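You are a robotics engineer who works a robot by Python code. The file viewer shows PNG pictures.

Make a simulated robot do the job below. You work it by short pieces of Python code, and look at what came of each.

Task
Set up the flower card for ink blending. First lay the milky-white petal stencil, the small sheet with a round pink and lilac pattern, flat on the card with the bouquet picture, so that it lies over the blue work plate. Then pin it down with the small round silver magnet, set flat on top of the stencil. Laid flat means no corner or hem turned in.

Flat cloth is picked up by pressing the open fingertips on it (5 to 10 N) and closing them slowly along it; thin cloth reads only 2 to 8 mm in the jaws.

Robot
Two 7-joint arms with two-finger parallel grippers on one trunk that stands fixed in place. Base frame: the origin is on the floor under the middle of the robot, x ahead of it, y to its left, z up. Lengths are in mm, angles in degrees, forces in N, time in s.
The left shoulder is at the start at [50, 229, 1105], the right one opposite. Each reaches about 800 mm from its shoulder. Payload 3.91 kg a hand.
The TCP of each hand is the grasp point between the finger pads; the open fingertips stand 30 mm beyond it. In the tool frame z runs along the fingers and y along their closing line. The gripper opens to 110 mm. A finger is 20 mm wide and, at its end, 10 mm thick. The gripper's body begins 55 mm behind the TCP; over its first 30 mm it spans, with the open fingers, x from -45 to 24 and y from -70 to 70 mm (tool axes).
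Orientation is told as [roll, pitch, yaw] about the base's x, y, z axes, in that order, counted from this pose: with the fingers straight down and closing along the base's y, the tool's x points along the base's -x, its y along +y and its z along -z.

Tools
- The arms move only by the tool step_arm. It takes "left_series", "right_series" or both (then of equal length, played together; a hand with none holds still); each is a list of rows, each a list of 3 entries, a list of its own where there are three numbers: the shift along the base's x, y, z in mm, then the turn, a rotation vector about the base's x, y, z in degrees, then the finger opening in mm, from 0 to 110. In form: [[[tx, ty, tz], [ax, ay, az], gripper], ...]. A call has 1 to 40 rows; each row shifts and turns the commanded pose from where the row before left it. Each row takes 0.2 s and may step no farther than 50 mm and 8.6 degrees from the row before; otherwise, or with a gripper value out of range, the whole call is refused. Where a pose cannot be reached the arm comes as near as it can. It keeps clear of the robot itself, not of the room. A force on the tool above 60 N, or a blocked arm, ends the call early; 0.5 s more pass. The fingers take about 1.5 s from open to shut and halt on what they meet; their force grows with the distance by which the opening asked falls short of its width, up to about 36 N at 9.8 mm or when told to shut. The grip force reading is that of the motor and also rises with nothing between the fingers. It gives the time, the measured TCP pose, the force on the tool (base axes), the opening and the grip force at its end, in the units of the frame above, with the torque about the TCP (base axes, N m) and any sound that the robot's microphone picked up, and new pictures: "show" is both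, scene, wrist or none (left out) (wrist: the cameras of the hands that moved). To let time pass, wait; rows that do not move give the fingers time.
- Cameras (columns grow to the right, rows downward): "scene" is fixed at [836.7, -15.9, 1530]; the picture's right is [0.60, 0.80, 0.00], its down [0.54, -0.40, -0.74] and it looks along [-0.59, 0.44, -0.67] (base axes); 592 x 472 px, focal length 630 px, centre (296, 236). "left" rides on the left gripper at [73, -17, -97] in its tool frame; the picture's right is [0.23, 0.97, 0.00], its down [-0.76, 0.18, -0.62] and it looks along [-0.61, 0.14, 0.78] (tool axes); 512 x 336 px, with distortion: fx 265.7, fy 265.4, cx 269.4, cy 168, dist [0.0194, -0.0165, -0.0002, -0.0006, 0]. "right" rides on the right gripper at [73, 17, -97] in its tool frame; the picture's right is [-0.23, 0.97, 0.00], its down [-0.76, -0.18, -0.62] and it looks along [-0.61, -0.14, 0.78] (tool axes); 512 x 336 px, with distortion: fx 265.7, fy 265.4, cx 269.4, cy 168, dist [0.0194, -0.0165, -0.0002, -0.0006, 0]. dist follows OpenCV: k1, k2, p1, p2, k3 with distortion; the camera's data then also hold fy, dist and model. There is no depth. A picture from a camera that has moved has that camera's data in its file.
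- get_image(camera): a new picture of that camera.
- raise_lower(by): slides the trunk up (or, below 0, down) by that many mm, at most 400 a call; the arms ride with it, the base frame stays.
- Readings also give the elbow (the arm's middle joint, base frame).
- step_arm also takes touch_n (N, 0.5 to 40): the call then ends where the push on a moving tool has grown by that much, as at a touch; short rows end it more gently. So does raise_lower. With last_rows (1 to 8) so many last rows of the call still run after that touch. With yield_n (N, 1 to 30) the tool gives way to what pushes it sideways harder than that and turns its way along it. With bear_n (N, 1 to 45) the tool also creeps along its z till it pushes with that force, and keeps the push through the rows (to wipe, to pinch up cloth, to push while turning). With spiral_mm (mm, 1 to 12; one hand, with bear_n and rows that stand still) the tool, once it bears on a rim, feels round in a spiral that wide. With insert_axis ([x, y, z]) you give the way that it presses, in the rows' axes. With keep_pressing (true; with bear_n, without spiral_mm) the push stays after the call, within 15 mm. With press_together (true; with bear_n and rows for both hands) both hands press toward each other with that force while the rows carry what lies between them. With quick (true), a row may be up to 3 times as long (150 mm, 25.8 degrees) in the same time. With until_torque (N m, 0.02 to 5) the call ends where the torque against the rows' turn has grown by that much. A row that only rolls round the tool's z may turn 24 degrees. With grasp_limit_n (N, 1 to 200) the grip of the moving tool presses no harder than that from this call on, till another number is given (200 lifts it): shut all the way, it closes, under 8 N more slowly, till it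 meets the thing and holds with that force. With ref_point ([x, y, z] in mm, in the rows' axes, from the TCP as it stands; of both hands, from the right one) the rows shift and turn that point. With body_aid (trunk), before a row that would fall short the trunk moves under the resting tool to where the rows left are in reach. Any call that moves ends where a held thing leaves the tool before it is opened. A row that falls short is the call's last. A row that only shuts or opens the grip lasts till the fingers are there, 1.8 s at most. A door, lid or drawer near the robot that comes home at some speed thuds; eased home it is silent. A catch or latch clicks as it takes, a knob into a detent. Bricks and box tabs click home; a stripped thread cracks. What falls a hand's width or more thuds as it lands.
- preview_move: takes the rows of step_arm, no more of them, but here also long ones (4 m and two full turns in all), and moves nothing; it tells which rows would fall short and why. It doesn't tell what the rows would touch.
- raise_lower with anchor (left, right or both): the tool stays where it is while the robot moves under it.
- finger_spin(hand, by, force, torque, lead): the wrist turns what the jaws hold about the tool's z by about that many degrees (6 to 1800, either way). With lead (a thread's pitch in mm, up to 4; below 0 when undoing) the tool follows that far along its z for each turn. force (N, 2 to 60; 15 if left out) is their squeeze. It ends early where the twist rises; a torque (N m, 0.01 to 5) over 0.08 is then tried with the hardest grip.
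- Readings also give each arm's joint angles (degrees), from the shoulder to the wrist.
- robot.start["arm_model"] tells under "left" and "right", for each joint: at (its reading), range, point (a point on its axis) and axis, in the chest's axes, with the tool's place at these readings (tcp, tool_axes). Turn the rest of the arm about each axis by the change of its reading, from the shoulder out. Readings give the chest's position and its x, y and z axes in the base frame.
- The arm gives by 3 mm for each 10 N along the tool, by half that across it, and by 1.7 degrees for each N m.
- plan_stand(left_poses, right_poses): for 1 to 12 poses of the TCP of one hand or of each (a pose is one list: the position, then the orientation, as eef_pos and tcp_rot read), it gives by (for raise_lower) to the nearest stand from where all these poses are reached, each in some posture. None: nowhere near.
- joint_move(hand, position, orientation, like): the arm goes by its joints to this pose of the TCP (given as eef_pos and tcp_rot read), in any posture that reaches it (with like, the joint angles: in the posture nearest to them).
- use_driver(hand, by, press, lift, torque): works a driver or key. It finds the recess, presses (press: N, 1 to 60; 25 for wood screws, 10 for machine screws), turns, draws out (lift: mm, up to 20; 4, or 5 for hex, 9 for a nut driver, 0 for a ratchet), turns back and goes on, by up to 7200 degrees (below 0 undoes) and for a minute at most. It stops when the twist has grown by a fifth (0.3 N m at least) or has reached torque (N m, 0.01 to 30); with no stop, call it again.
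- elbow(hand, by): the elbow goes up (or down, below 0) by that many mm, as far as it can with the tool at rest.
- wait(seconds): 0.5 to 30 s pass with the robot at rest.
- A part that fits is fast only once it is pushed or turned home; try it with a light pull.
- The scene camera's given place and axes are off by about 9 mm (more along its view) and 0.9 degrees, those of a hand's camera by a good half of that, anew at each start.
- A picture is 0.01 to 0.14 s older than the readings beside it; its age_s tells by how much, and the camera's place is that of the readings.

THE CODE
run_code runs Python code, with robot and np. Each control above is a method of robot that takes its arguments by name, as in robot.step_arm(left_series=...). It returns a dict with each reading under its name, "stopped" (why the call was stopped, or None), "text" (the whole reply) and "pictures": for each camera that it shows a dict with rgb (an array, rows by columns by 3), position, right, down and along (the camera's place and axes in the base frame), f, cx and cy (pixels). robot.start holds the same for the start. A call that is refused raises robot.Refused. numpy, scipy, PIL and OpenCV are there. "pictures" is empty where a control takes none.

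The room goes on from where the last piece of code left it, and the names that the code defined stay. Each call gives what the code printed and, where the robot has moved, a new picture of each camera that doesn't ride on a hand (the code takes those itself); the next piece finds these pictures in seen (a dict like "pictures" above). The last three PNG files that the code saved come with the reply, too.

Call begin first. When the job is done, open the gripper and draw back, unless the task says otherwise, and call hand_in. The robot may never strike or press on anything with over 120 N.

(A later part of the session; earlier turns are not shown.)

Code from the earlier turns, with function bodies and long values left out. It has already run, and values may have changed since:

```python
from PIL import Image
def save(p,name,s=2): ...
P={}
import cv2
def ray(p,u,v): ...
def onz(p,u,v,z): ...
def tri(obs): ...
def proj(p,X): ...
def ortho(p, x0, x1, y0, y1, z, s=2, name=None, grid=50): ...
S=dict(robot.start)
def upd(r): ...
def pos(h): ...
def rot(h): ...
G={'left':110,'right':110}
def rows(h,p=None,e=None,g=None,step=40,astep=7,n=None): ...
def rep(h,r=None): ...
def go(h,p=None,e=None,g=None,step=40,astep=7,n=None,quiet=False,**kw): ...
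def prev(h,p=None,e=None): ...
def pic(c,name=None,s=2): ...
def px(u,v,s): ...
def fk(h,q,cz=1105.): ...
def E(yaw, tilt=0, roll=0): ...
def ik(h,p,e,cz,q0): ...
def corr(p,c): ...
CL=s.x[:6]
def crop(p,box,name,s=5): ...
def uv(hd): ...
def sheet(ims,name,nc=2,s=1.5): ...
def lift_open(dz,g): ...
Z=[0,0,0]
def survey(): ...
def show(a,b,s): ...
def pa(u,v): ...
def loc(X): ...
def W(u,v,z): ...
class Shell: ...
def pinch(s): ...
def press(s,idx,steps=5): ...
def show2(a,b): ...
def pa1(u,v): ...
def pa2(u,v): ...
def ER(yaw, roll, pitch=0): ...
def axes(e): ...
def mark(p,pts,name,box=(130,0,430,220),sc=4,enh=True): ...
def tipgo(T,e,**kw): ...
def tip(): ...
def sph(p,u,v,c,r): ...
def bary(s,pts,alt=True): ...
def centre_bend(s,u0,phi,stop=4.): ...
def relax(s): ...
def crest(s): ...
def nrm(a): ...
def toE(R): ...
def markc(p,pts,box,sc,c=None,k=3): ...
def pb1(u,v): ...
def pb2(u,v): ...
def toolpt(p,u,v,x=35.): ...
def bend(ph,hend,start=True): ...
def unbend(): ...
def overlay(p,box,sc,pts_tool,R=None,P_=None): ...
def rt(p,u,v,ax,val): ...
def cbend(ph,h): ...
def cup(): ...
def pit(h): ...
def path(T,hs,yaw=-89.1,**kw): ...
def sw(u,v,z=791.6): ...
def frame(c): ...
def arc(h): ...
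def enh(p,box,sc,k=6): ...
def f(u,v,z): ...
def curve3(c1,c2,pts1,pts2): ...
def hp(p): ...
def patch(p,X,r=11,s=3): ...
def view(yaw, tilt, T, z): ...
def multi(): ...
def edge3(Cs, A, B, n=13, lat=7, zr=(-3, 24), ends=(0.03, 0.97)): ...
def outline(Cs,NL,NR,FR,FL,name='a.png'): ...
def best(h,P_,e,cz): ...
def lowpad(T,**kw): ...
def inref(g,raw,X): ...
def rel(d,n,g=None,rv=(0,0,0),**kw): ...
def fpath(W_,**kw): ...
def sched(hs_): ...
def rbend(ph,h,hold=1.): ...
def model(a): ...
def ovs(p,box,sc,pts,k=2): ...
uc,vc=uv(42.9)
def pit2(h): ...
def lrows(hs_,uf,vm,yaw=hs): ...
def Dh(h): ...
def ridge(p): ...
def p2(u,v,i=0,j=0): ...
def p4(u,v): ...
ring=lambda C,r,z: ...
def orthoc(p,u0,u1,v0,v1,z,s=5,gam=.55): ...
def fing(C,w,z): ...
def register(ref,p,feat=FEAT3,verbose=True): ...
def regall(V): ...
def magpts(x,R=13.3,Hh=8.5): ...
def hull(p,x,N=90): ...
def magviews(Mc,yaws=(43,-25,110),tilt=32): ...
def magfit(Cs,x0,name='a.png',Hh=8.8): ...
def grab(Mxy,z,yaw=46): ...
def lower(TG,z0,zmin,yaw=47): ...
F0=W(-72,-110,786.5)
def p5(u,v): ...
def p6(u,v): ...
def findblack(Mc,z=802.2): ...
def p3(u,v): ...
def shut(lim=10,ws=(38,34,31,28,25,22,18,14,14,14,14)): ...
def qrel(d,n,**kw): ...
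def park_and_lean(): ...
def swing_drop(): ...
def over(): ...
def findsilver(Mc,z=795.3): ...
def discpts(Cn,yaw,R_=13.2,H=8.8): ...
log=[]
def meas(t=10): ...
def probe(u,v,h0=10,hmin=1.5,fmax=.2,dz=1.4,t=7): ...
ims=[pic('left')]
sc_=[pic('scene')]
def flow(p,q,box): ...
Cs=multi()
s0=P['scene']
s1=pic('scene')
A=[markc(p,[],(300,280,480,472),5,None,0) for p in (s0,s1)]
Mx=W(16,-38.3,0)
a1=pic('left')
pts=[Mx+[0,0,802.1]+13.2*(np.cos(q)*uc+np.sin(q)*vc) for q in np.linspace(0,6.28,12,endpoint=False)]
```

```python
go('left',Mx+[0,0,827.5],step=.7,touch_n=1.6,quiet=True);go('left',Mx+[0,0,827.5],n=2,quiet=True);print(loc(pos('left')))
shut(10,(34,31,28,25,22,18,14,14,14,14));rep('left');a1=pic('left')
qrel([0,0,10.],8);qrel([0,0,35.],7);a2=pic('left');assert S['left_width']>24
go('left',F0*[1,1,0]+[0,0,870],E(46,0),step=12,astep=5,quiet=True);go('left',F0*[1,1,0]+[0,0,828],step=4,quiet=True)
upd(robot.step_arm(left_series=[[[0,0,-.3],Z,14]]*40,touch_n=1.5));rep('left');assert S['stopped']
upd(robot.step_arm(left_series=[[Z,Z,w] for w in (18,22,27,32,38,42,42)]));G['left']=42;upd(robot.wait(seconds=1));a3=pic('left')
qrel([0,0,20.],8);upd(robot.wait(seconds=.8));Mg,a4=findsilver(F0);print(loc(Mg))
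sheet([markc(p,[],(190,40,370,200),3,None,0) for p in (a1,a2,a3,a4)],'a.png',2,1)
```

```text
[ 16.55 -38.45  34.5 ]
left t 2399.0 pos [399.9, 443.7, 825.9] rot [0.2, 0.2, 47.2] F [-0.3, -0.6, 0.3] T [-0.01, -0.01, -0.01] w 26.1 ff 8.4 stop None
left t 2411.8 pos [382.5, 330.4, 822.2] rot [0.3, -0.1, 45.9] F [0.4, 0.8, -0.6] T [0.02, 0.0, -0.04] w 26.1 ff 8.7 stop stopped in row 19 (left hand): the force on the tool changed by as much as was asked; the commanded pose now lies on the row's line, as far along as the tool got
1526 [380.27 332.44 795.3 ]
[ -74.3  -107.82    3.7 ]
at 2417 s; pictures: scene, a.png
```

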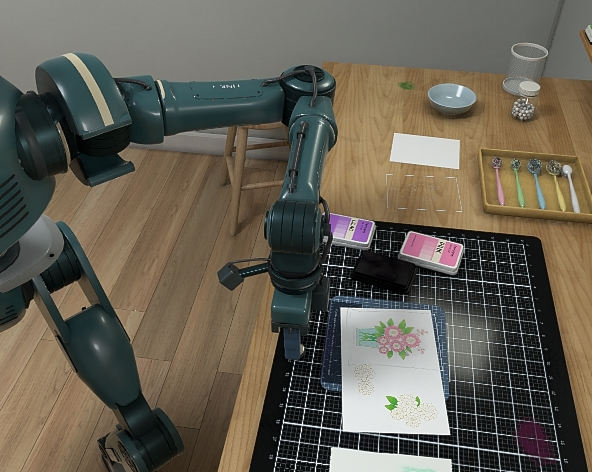

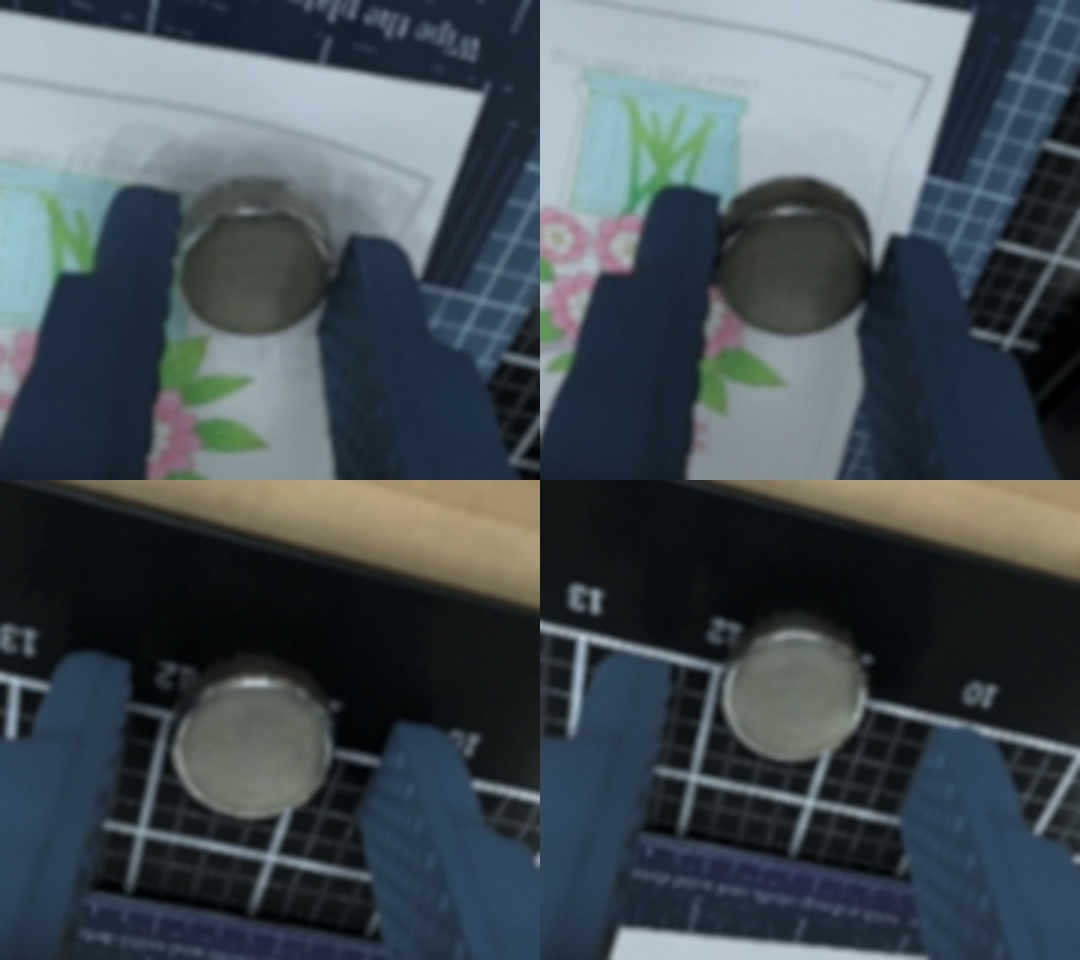

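```python
Mg2=(Mg*[1,1,0]+pos('left')*[1,1,0])/2;qrel([0,0,25.],5)
zg,a1,a2=grab(Mg2[:2],820.5,yaw=-40);print('zg',zg)
def probe(u,v,yaw=-38,h0=10,hmin=1.5,fmax=.2,dz=1.4,t=7):
    go('left',W(u,v,0)*[1,1,0]+[0,0,848],E(yaw,0),step=6,astep=4,quiet=True);meas(t+3);fb=log[-1][3]
    go('left',W(u,v,0)+[0,0,zg+5.1+h0],step=.8,touch_n=1.6,quiet=True);meas(t);ims=[pic('left')]
    for k in range(8):
        if log[-1][3]-fb>fmax or log[-1][0]<hmin: break
        qrel([0,0,-dz],6,touch_n=1.6);st=S['stopped'];meas(t);ims.append(pic('left'))
        if st: print(st);break
    return ims
go('left',W(68,-78,865),E(-38,0),step=12,quiet=True)
ims=probe(68,-78,h0=7,fmax=.32,dz=1.2)
sheet([markc(p,[],(110,0,450,230),2,None,2) for p in ([a2]+ims)[-6:]],'a.png',3,.9)
```

```text
left t 2433.1 pos [381.2, 331.9, 820.8] rot [-0.2, 0.1, -39.9] F [-0.5, 0.2, -0.1] T [0.0, -0.01, 0.0] w 26.1 ff 7.8 stop None
left t 2435.1 pos [380.2, 331.6, 830.3] rot [-0.2, 0.2, -39.9] F [-0.4, 0.6, -0.4] T [0.04, 0.0, -0.02] w 26.1 ff 7.2 stop None
left t 2436.9 pos [380.6, 330.2, 865.3] rot [-0.1, 0.2, -39.9] F [0.1, -0.3, 0.0] T [0.03, 0.02, 0.01] w 26.1 ff 7.3 stop None
zg 820.9
[ 67.8 -79.2  56.8] h 22.4 [-0.01  0.02 -0.24]
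[ 69.8 -78.   38.5] h 4.1 [ 0.03  0.08 -0.05]
[ 71.4 -79.6  38.7] h 4.3 [0.06 0.09 0.09]
at 2471 s; pictures: scene, a.png
```

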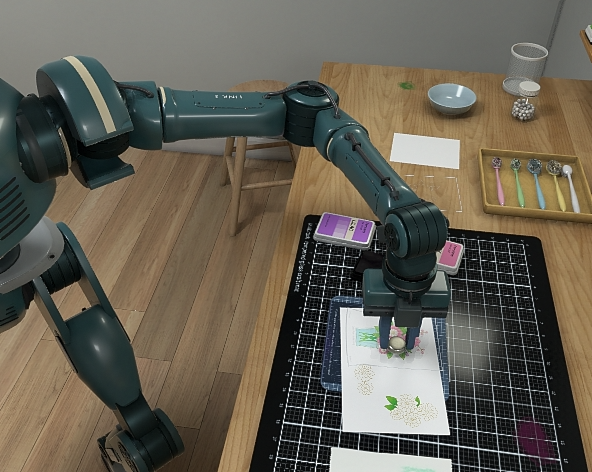

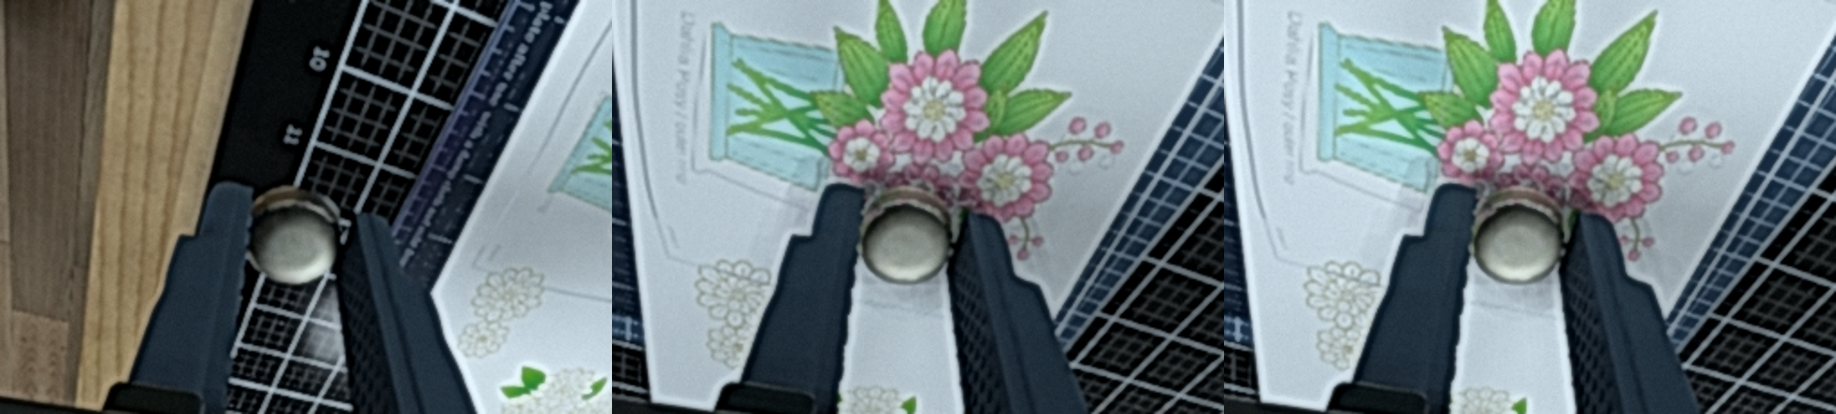

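```python
ims=[pic('left')];s0=pic('scene')
upd(robot.step_arm(left_series=[[Z,Z,w] for w in (18,22,26,30,30)]));G['left']=30;rep('left');ims.append(pic('left'))
for t in (.5,1.5,5,10):
    upd(robot.wait(seconds=t));ims.append(pic('left'))
print(flow(s0,pic('scene'),(375,384,447,428)))
sheet([markc(p,[],(190,40,370,200),3,None,0) for p in ims],'a.png',3,1)
```

```text
left t 2471.9 pos [467.8, 452.3, 830.3] rot [-0.1, -0.3, -37.8] F [-0.2, -0.1, -0.2] T [-0.02, 0.0, -0.03] w 30.3 ff 0.0 stop None
[-0.36  0.27]
at 2489 s; pictures: scene, a.png
```

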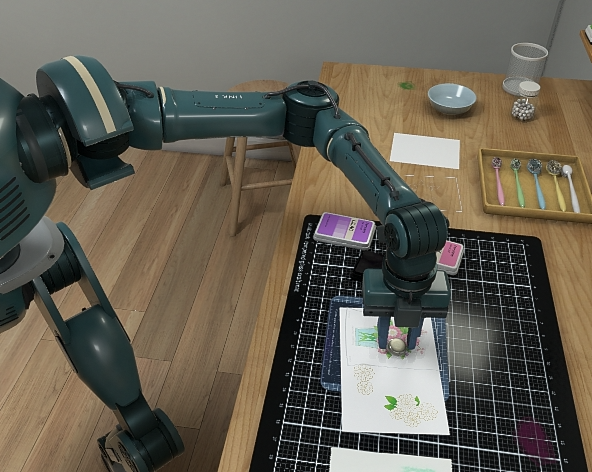

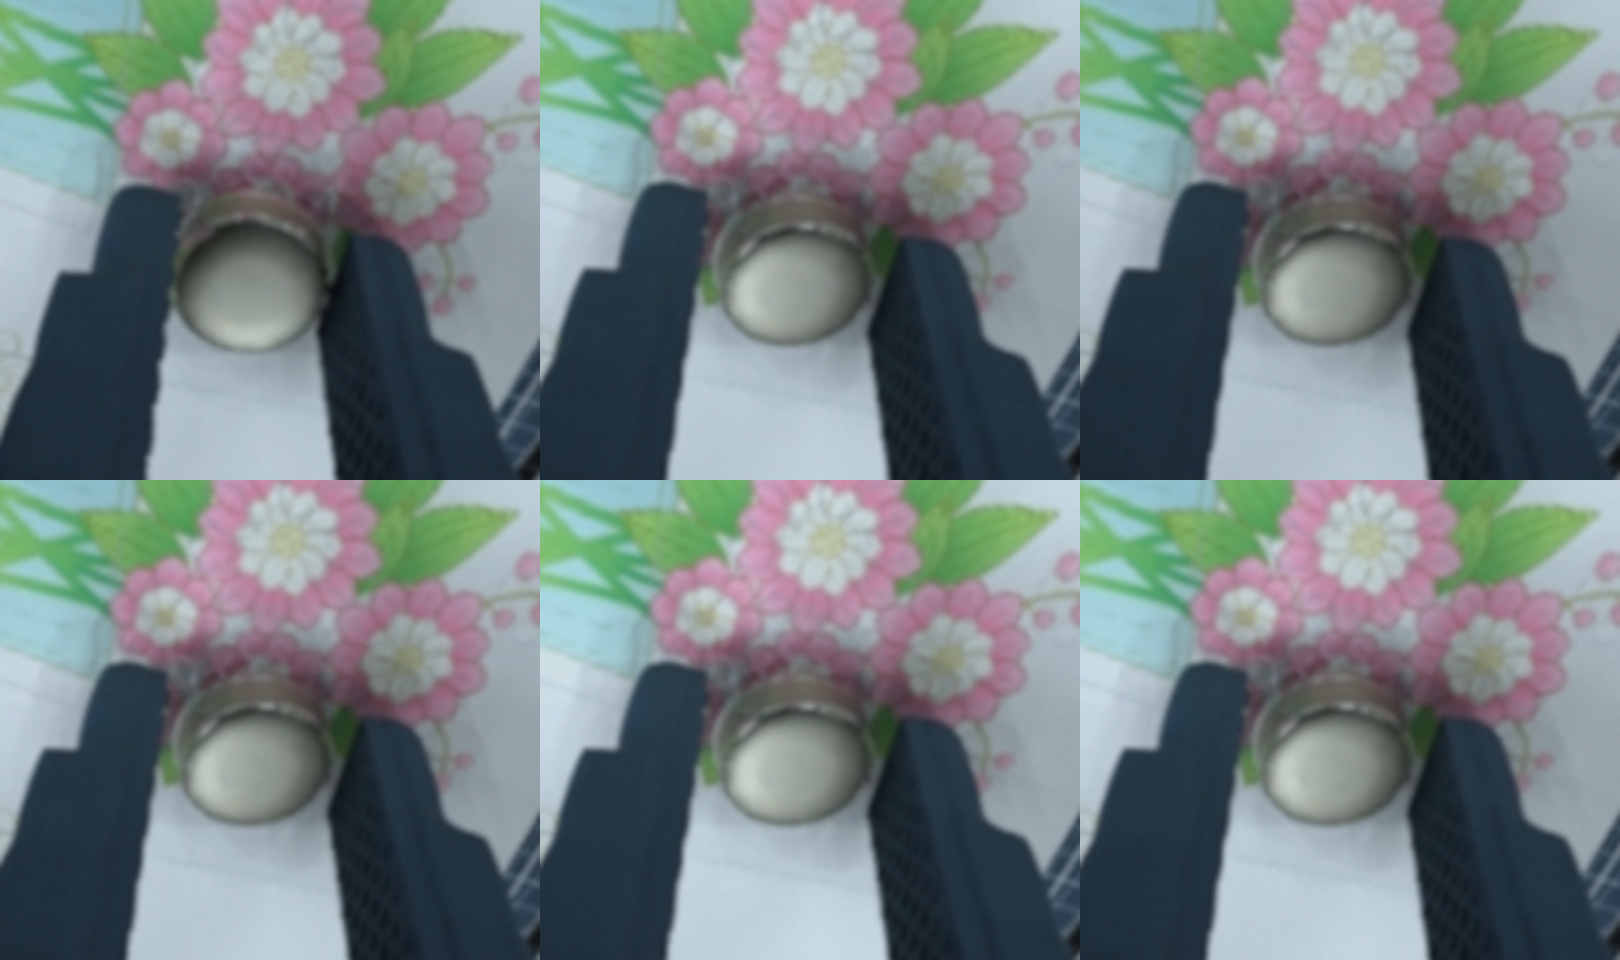

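```python
upd(robot.step_arm(left_series=[[[0,0,.4],Z,w] for w in (33,36,39,42,42)]));G['left']=42
qrel([0,0,12.],8);upd(robot.wait(seconds=1));a1=pic('left');qrel([0,0,40.],8)
go('left',W(60,-79,885),E(20,5),step=10,astep=6,quiet=True)
Mc=W(71,-79,798)
V=magviews(Mc)
Cm=[corr(p,CL) for p in V]
x=magfit(Cm,[71,-80,6.5]);print(x.round(1));print(flow(s0,pic('scene'),(375,384,447,428)))
sheet([p['rgb'] for p in V]+[a1['rgb']],'b.png',2,1.5)
```

```text
-29.69 [ 70.9 -80.1   8.3  11.   -2.6  12.9]
-29.69 [ 71.  -80.1   8.3  11.   -2.5  12.9]
-29.64 [ 71.3 -79.9   8.2  10.1  -3.8  13. ]
-29.65 [ 71.  -79.7   8.   10.1  -1.5  12.9]
-29.65 [ 70.6 -80.4   8.1  11.   -2.4  13. ]
[ 70.9 -80.1   8.3  11.   -2.6  12.9  -1.3   1.7   3.1  -2.    0.8   0.9]
[-0.36  0.3 ]
at 2517 s; pictures: scene, a.png, b.png
```

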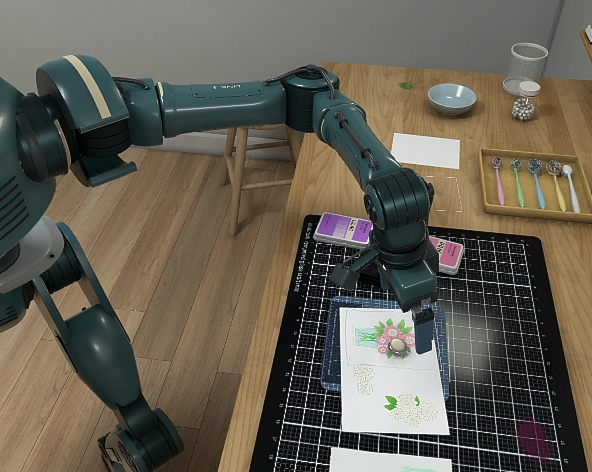

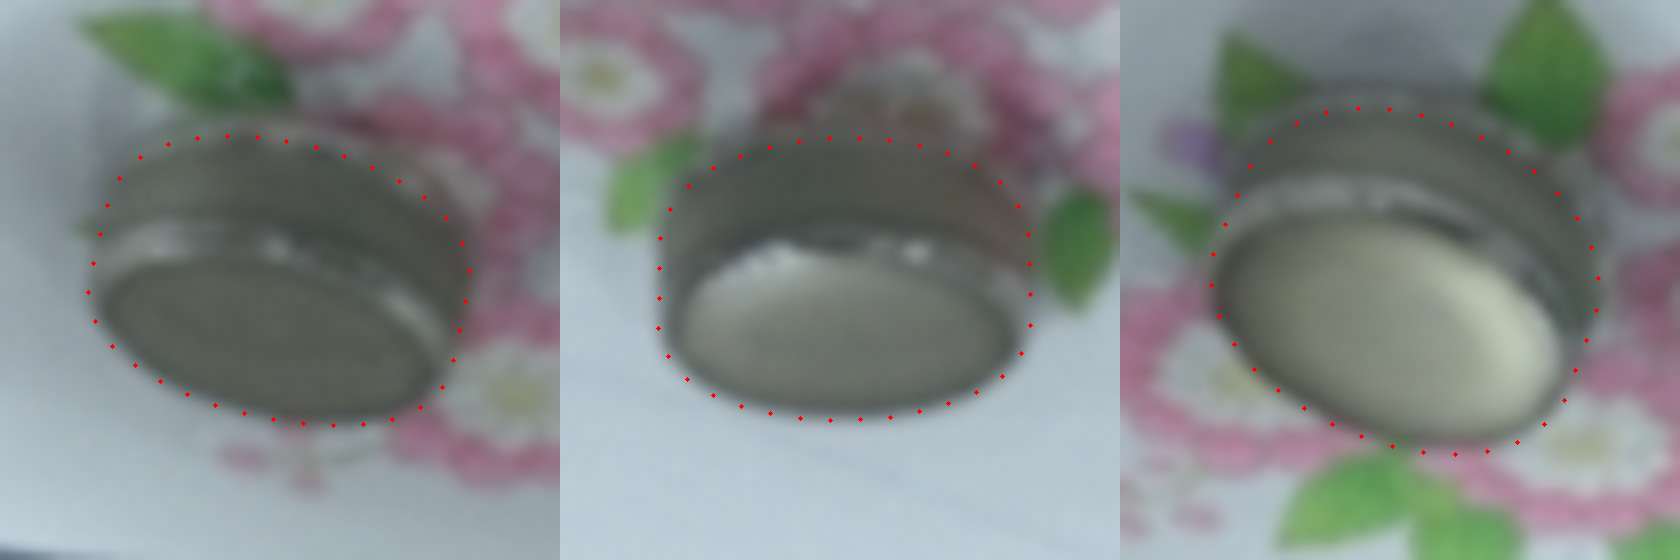

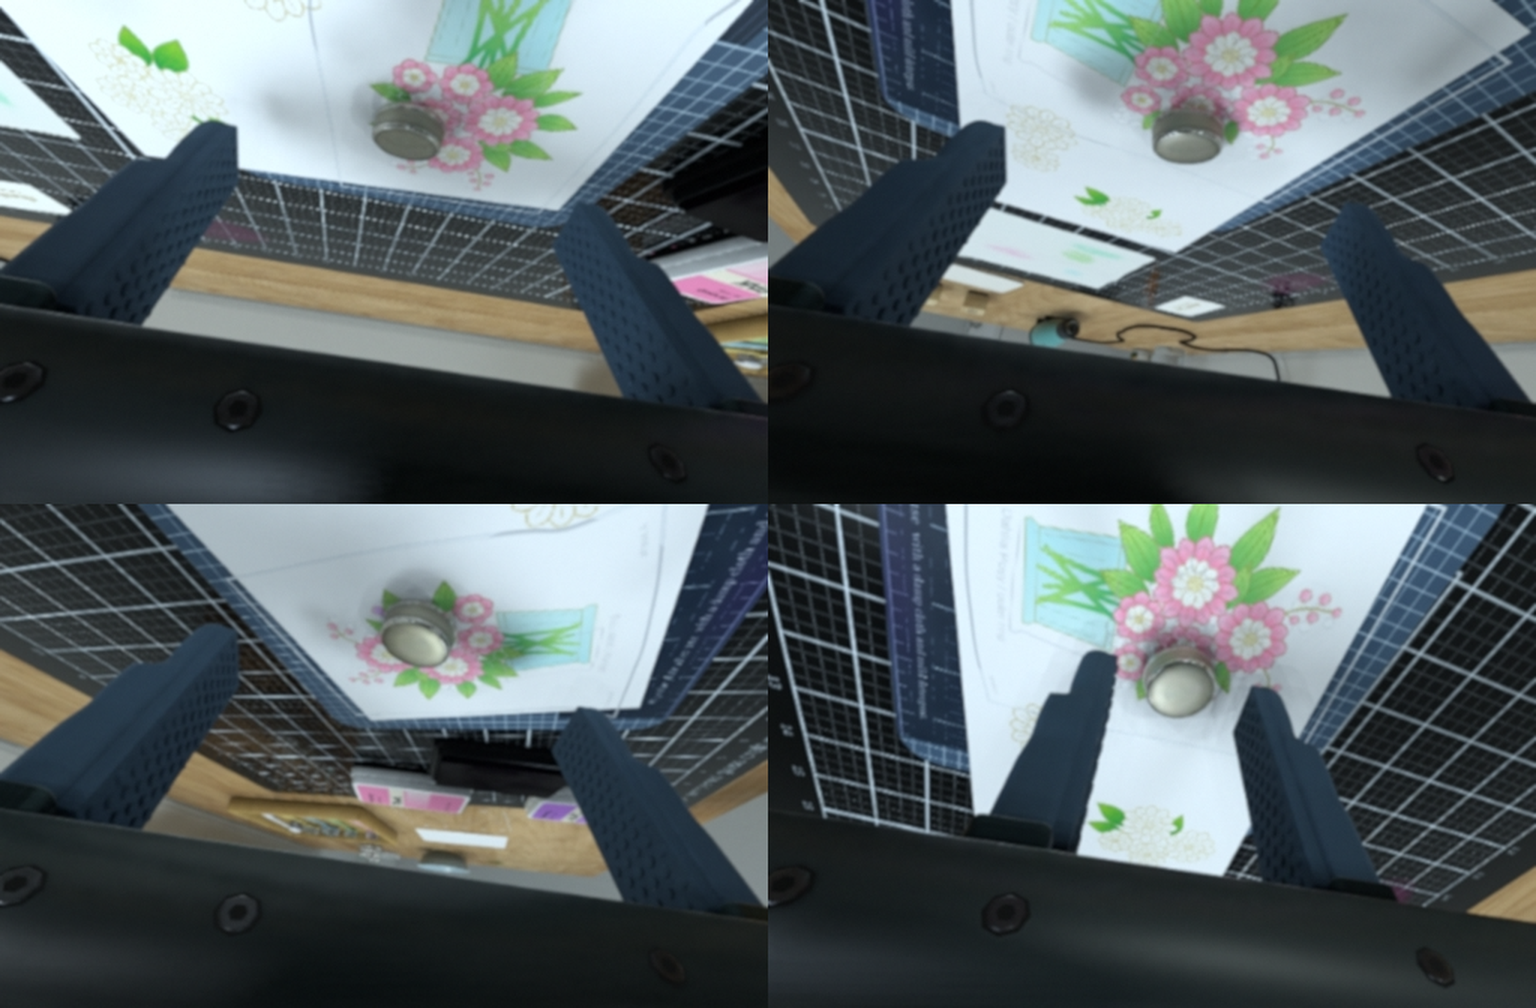

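```python
def retake(u,v,z=828,yaw=-38):
    Mx=W(u,v,0)
    go('left',Mx+[0,0,875],E(yaw,0),g=37,step=12,astep=6,quiet=True);upd(robot.wait(seconds=1.5))
    go('left',Mx+[0,0,842],step=4,quiet=True);upd(robot.wait(seconds=.8));a1=pic('left')
    go('left',Mx+[0,0,z],step=.7,touch_n=1.6,quiet=True);go('left',Mx+[0,0,z],n=2,quiet=True);print(loc(pos('left')))
    shut(10,(34,31,28,25,22,18,14,14,14,14));a2=pic('left')
    qrel([0,0,10.],8);qrel([0,0,35.],7);assert S['left_width']>24
    return a1,a2
def square(yaw=-40):
    global zg
    go('left',F0*[1,1,0]+[0,0,870],E(yaw,0),step=12,astep=5,quiet=True);go('left',F0*[1,1,0]+[0,0,828],step=4,quiet=True)
    upd(robot.step_arm(left_series=[[[0,0,-.3],Z,14]]*40,touch_n=1.5));assert S['stopped']
    upd(robot.step_arm(left_series=[[Z,Z,w] for w in (18,22,27,32,36,36)]));G['left']=36;upd(robot.wait(seconds=1))
    Mg,a=findsilver(pos('left'));print(loc(Mg),loc(pos('left')))
    go('left',Mg*[1,1,0]+[0,0,820.5],step=.5,quiet=True,touch_n=2);upd(robot.wait(seconds=.8));zg=pos('left')[2]
    shut(10,(34,31,28,25,22,18,14,14,14,14));qrel([0,0,10.],8);qrel([0,0,35.],7);print('zg',zg,S['left_width']);return a,pic('left')
a1,a2=retake(71,-80);a3,a4=square()
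sheet([markc(p,[],(190,40,370,200),3,None,0) for p in (a1,a2,a3,a4)],'a.png',2,1)
```

```text
[ 70.44 -80.2   36.5 ]
code171:14: RuntimeWarning: Mean of empty slice.
  n_,lab=cv2.connectedComponents(m);yy,xx=np.where((lab==lab[v0,u0])&(m>0));Mt=onz(c,xx.mean(),yy.mean(),z);print(len(xx),Mt);return Mt,p
numpy/_core/_methods.py:144: RuntimeWarning: invalid value encountered in scalar divide
  ret = ret.dtype.type(ret / rcount)
0 [nan nan nan]
[nan nan nan] [ -71.63 -109.26   32.5 ]
Traceback (most recent call last):
  File "code204", line 18, in <module>
    a1,a2=retake(71,-80);a3,a4=square()
                               ~~~~~~^^
  File "code204", line 16, in square
    go('left',Mg*[1,1,0]+[0,0,820.5],step=.5,quiet=True,touch_n=2);upd(robot.wait(seconds=.8));zg=pos('left')[2]
    ~~^^^^^^^^^^^^^^^^^^^^^^^^^^^^^^^^^^^^^^^^^^^^^^^^^^^^^^^^^^^^
  File "code4", line 21, in go
    rs=rows(h,p,e,g,step,astep,n)
  File "code4", line 16, in rows
    if n is None: n=max(1,int(np.ceil(np.linalg.norm(dp)/step)),int(np.ceil(np.linalg.norm(dr)/astep)))
                          ~~~^^^^^^^^^^^^^^^^^^^^^^^^^^^^^^^^^^
ValueError: cannot convert float NaN to integer
at 2549 s; pictures: scene
```

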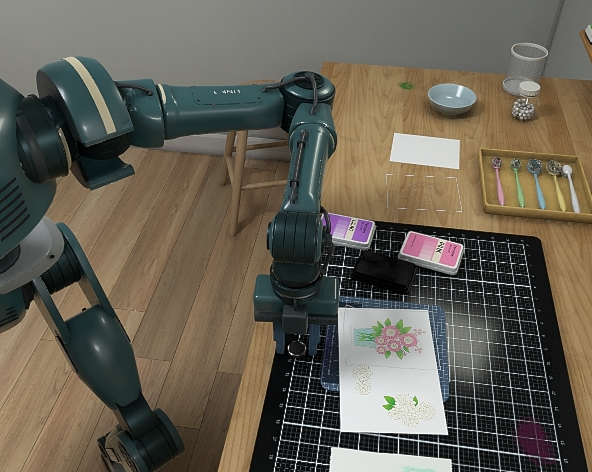

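```python
a3=pic('left');b=pic('scene')
sheet([markc(p,[],(190,40,370,200),3,None,0) for p in (a1,a2,a3)],'a.png',3,1)
Image.fromarray(markc(b,[],(265,320,335,380),10,None,0)).save('b.png')
```

```text
at 2549 s; pictures: a.png, b.png
```

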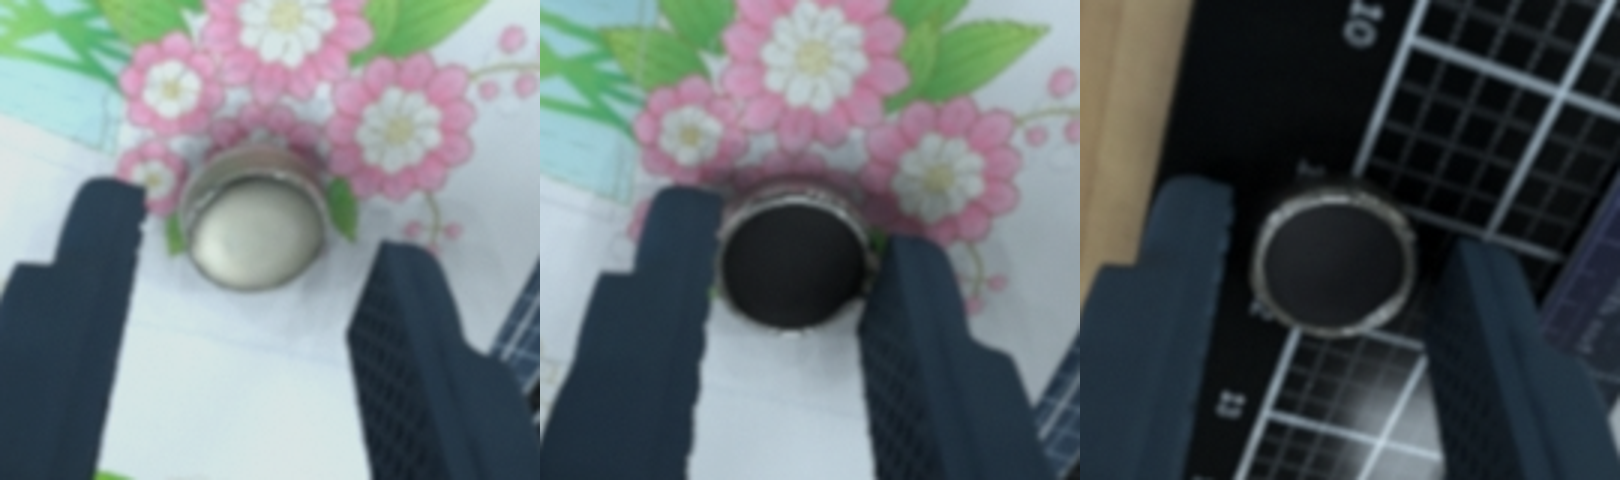

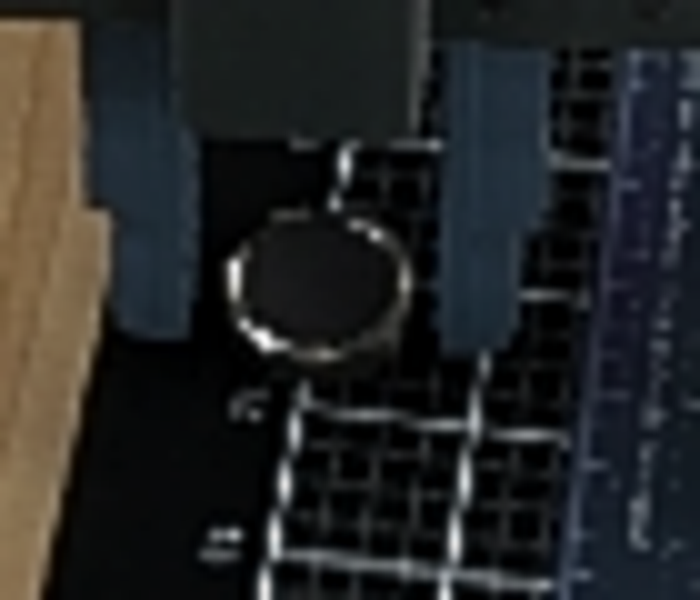

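```python
c=corr(a3,CL);Mt=onz(c,190+(1333-1080)/3,40+262/3,795.3);print(loc(Mt),loc(pos('left')))
go('left',Mt*[1,1,0]+[0,0,820.5],step=.5,quiet=True,touch_n=2);upd(robot.wait(seconds=.8));zg=pos('left')[2]
shut(10,(34,31,28,25,22,18,14,14,14,14));qrel([0,0,10.],8);qrel([0,0,20.],5)
N4,N5=park_and_lean();rep('left')
sheet([markc(p,[],(170,20,390,220),3,None,0) for p in (N4,N5)],'a.png',2,1)
```

```text
[ -70.33 -107.44    3.7 ] [ -71.63 -109.26   32.5 ]
left t 2585.0 pos [398.3, 319.9, 812.0] rot [0.4, 59.7, -46.7] F [-0.3, -0.2, 0.3] T [0.02, -0.01, 0.01] w 40.3 ff 0.1 stop None
at 2585 s; pictures: scene, a.png
```

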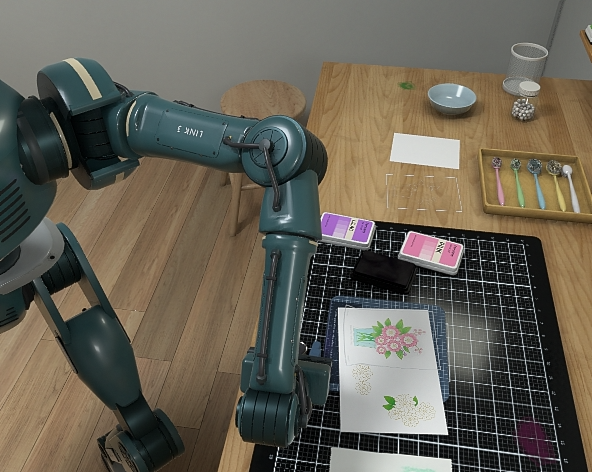

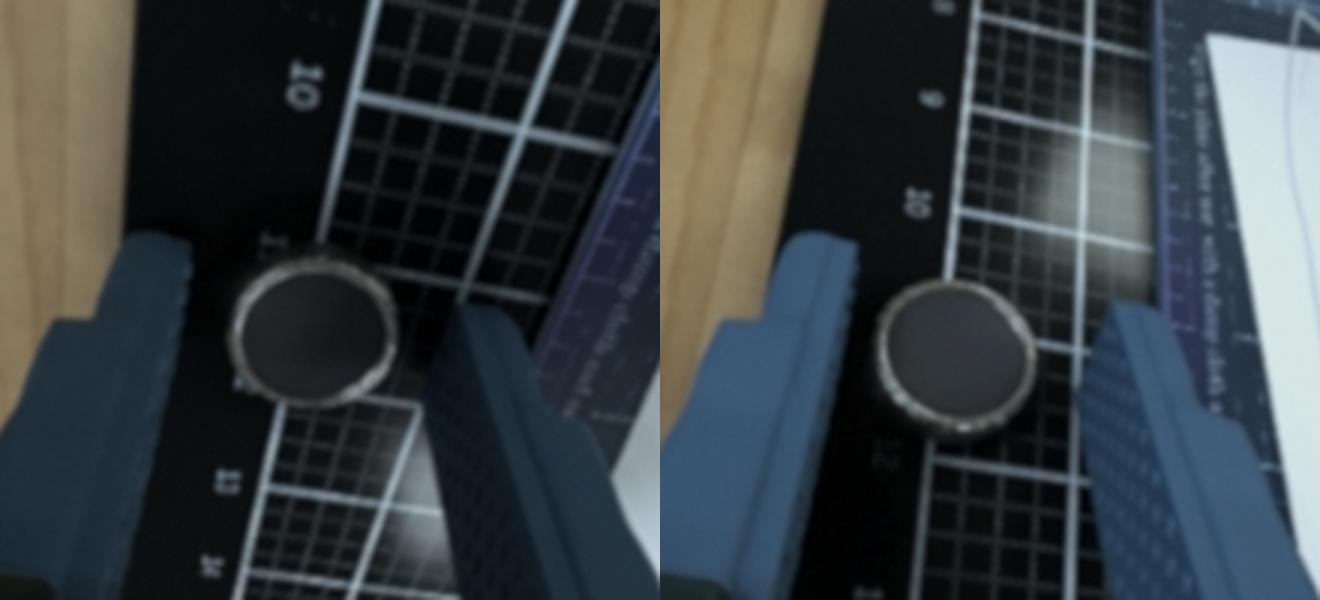

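```python
a1=swing_drop();Mg,a2=over();print(loc(Mg))
sheet([markc(p,[],(170,20,390,220),3,None,0) for p in (a1,a2)],'a.png',2,1)
```

```text
1495 [574.07 514.14 795.3 ]
[ 191.36 -106.64    3.7 ]
at 2626 s; pictures: scene, a.png
```

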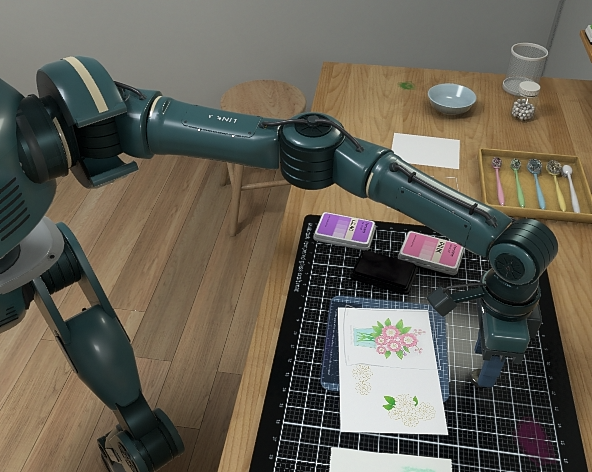

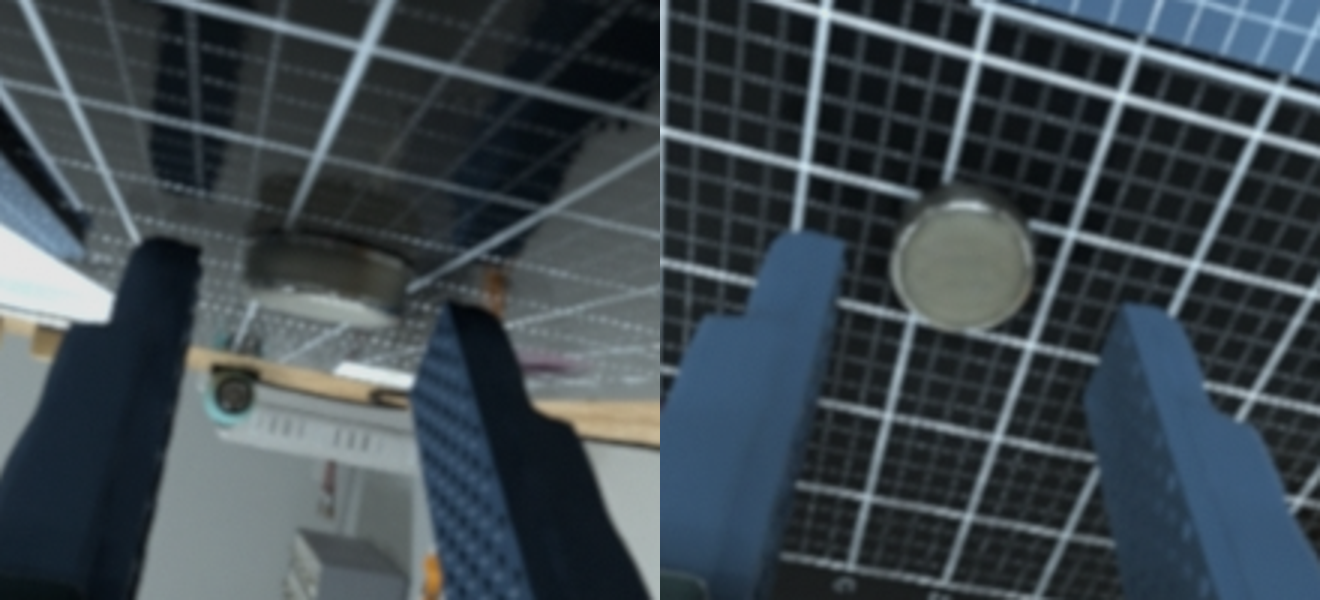

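```python
qrel([0,0,40.],6)
go('left',W(-10,-64,885),E(43,10),g=110,step=14,quiet=True)
Cs=multi();Cr=regall(Cs)
Image.fromarray(orthoc(Cr[0],-35,160,-140,25,793,5,1.3)).save('b.png')
Es=outline(Cr,(-11,-15),(3,-120),(134,-104),(119,0))
```

```text
reg 11 [ 1.73 -1.08  0.9  -0.29  0.1  -0.19] 0.73 6.95
reg 7 [-1.88 -4.01  0.18 -1.05  0.58  0.2 ] 0.16 0.34
reg 10 [-1.69  0.61  3.61  0.02  0.33 -0.14] 0.23 1.33
front [-11. -18.] [   3. -117.] z [12.0, 10.5, 8.5, 7.0, 7.0, 7.0, 7.0, 7.0, 6.0, 5.0, 4.5, 2.5, 1.0]
right [   7. -119.] [ 130. -105.] z [6.0, 4.0, 5.5, 5.0, 4.5, 3.5, 2.0, 2.0, 1.5, 1.5, 1.5, 1.5, 2.0]
left [ -7. -18.] [115.   1.] z [12.0, 8.0, 6.5, 6.0, 6.0, 6.0, 6.5, 6.0, 5.5, 5.5, 5.5, 7.5, 7.0]
far [117.  -3.] [ 132. -101.] z [8.0, 7.5, 7.0, 6.5, 3.0, 1.0, 1.0, 0.5, 0.0, 0.0, 0.0, 0.5, 0.5]
at 2646 s; pictures: scene, b.png, a.png
```

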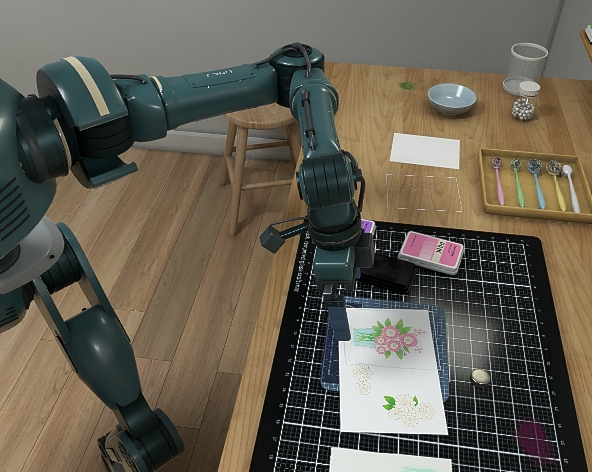

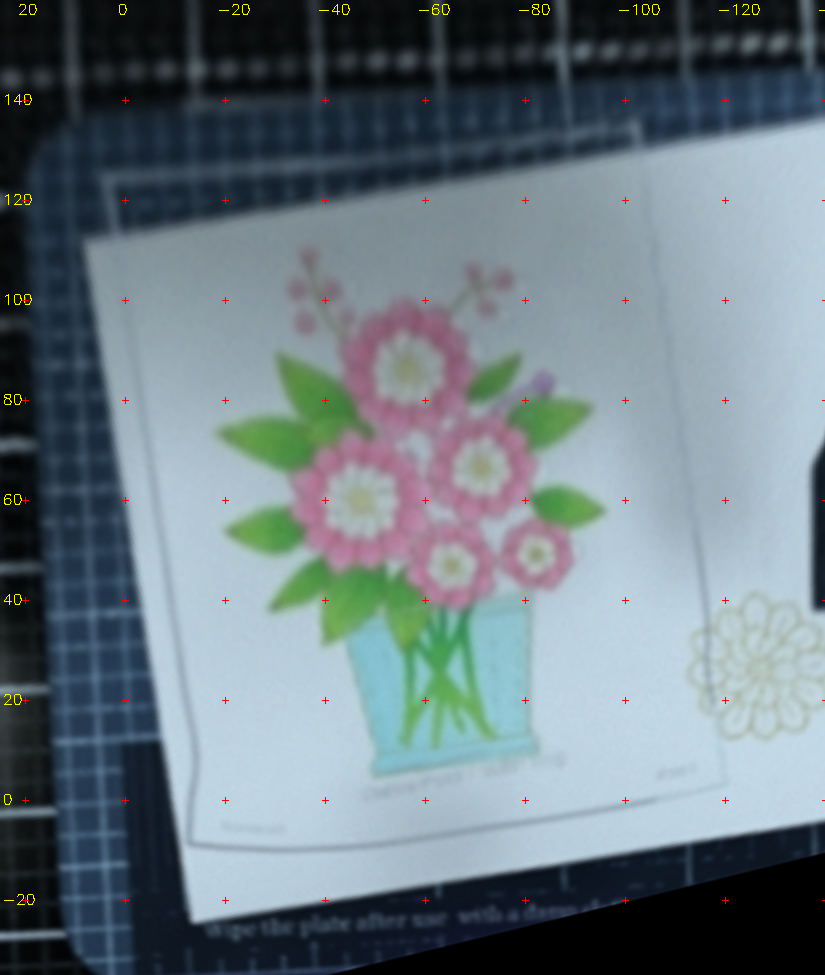

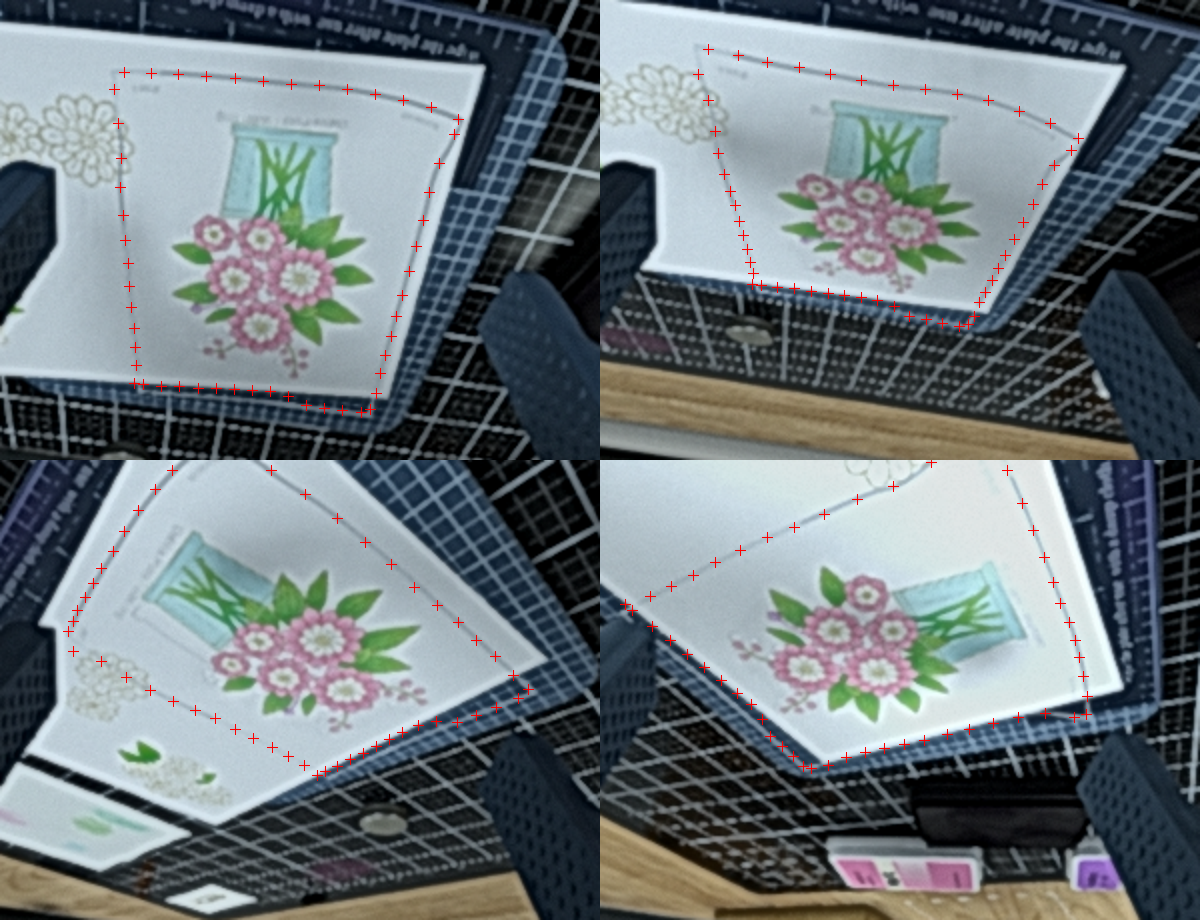

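```python
hd=51.9;cu,cv_=uv(hd)
Aedge=W(-15.7,-68,0)
wv=76;Tc=Aedge+(3+wv/2)*cu;e=ER(hd-90,1.2)
tipgo(Tc+[0,0,845],e,g=wv,step=12,astep=6,quiet=True);tipgo(Tc+[0,0,803],e,step=4,quiet=True);upd(robot.wait(seconds=1.2));rep('left')
p=pic('left');R=axes(S['left_tcp_rot']);w_=S['left_width']
fp=[tip()+s*(w_/2)*R[:,1]+t*10*R[:,0] for s in(-1,1) for t in(-1,1)]
pts=fp+[q*[1,1,0]+[0,0,791.6] for q in fp]
Image.fromarray(markc(p,pts,(130,0,430,230),4,CL,2)).save('a.png')
Image.fromarray(orthoc(corr(p,CL),-35,160,-160,25,791.6,5,1.3)).save('b.png');print([loc(q).round(1) for q in fp])
```

```text
left t 2652.6 pos [420.8, 434.0, 833.9] rot [1.1, -0.2, -38.1] F [-1.1, 0.2, 0.1] T [-0.02, 0.0, 0.01] w 76.2 ff 0.0 stop None
[array([-10.9, -76.9,  11.6]), array([-14.1, -57.1,  11.5]), array([ 64.3, -64.9,  13.1]), array([ 61.2, -45.2,  13. ])]
at 2653 s; pictures: scene, a.png, b.png
```

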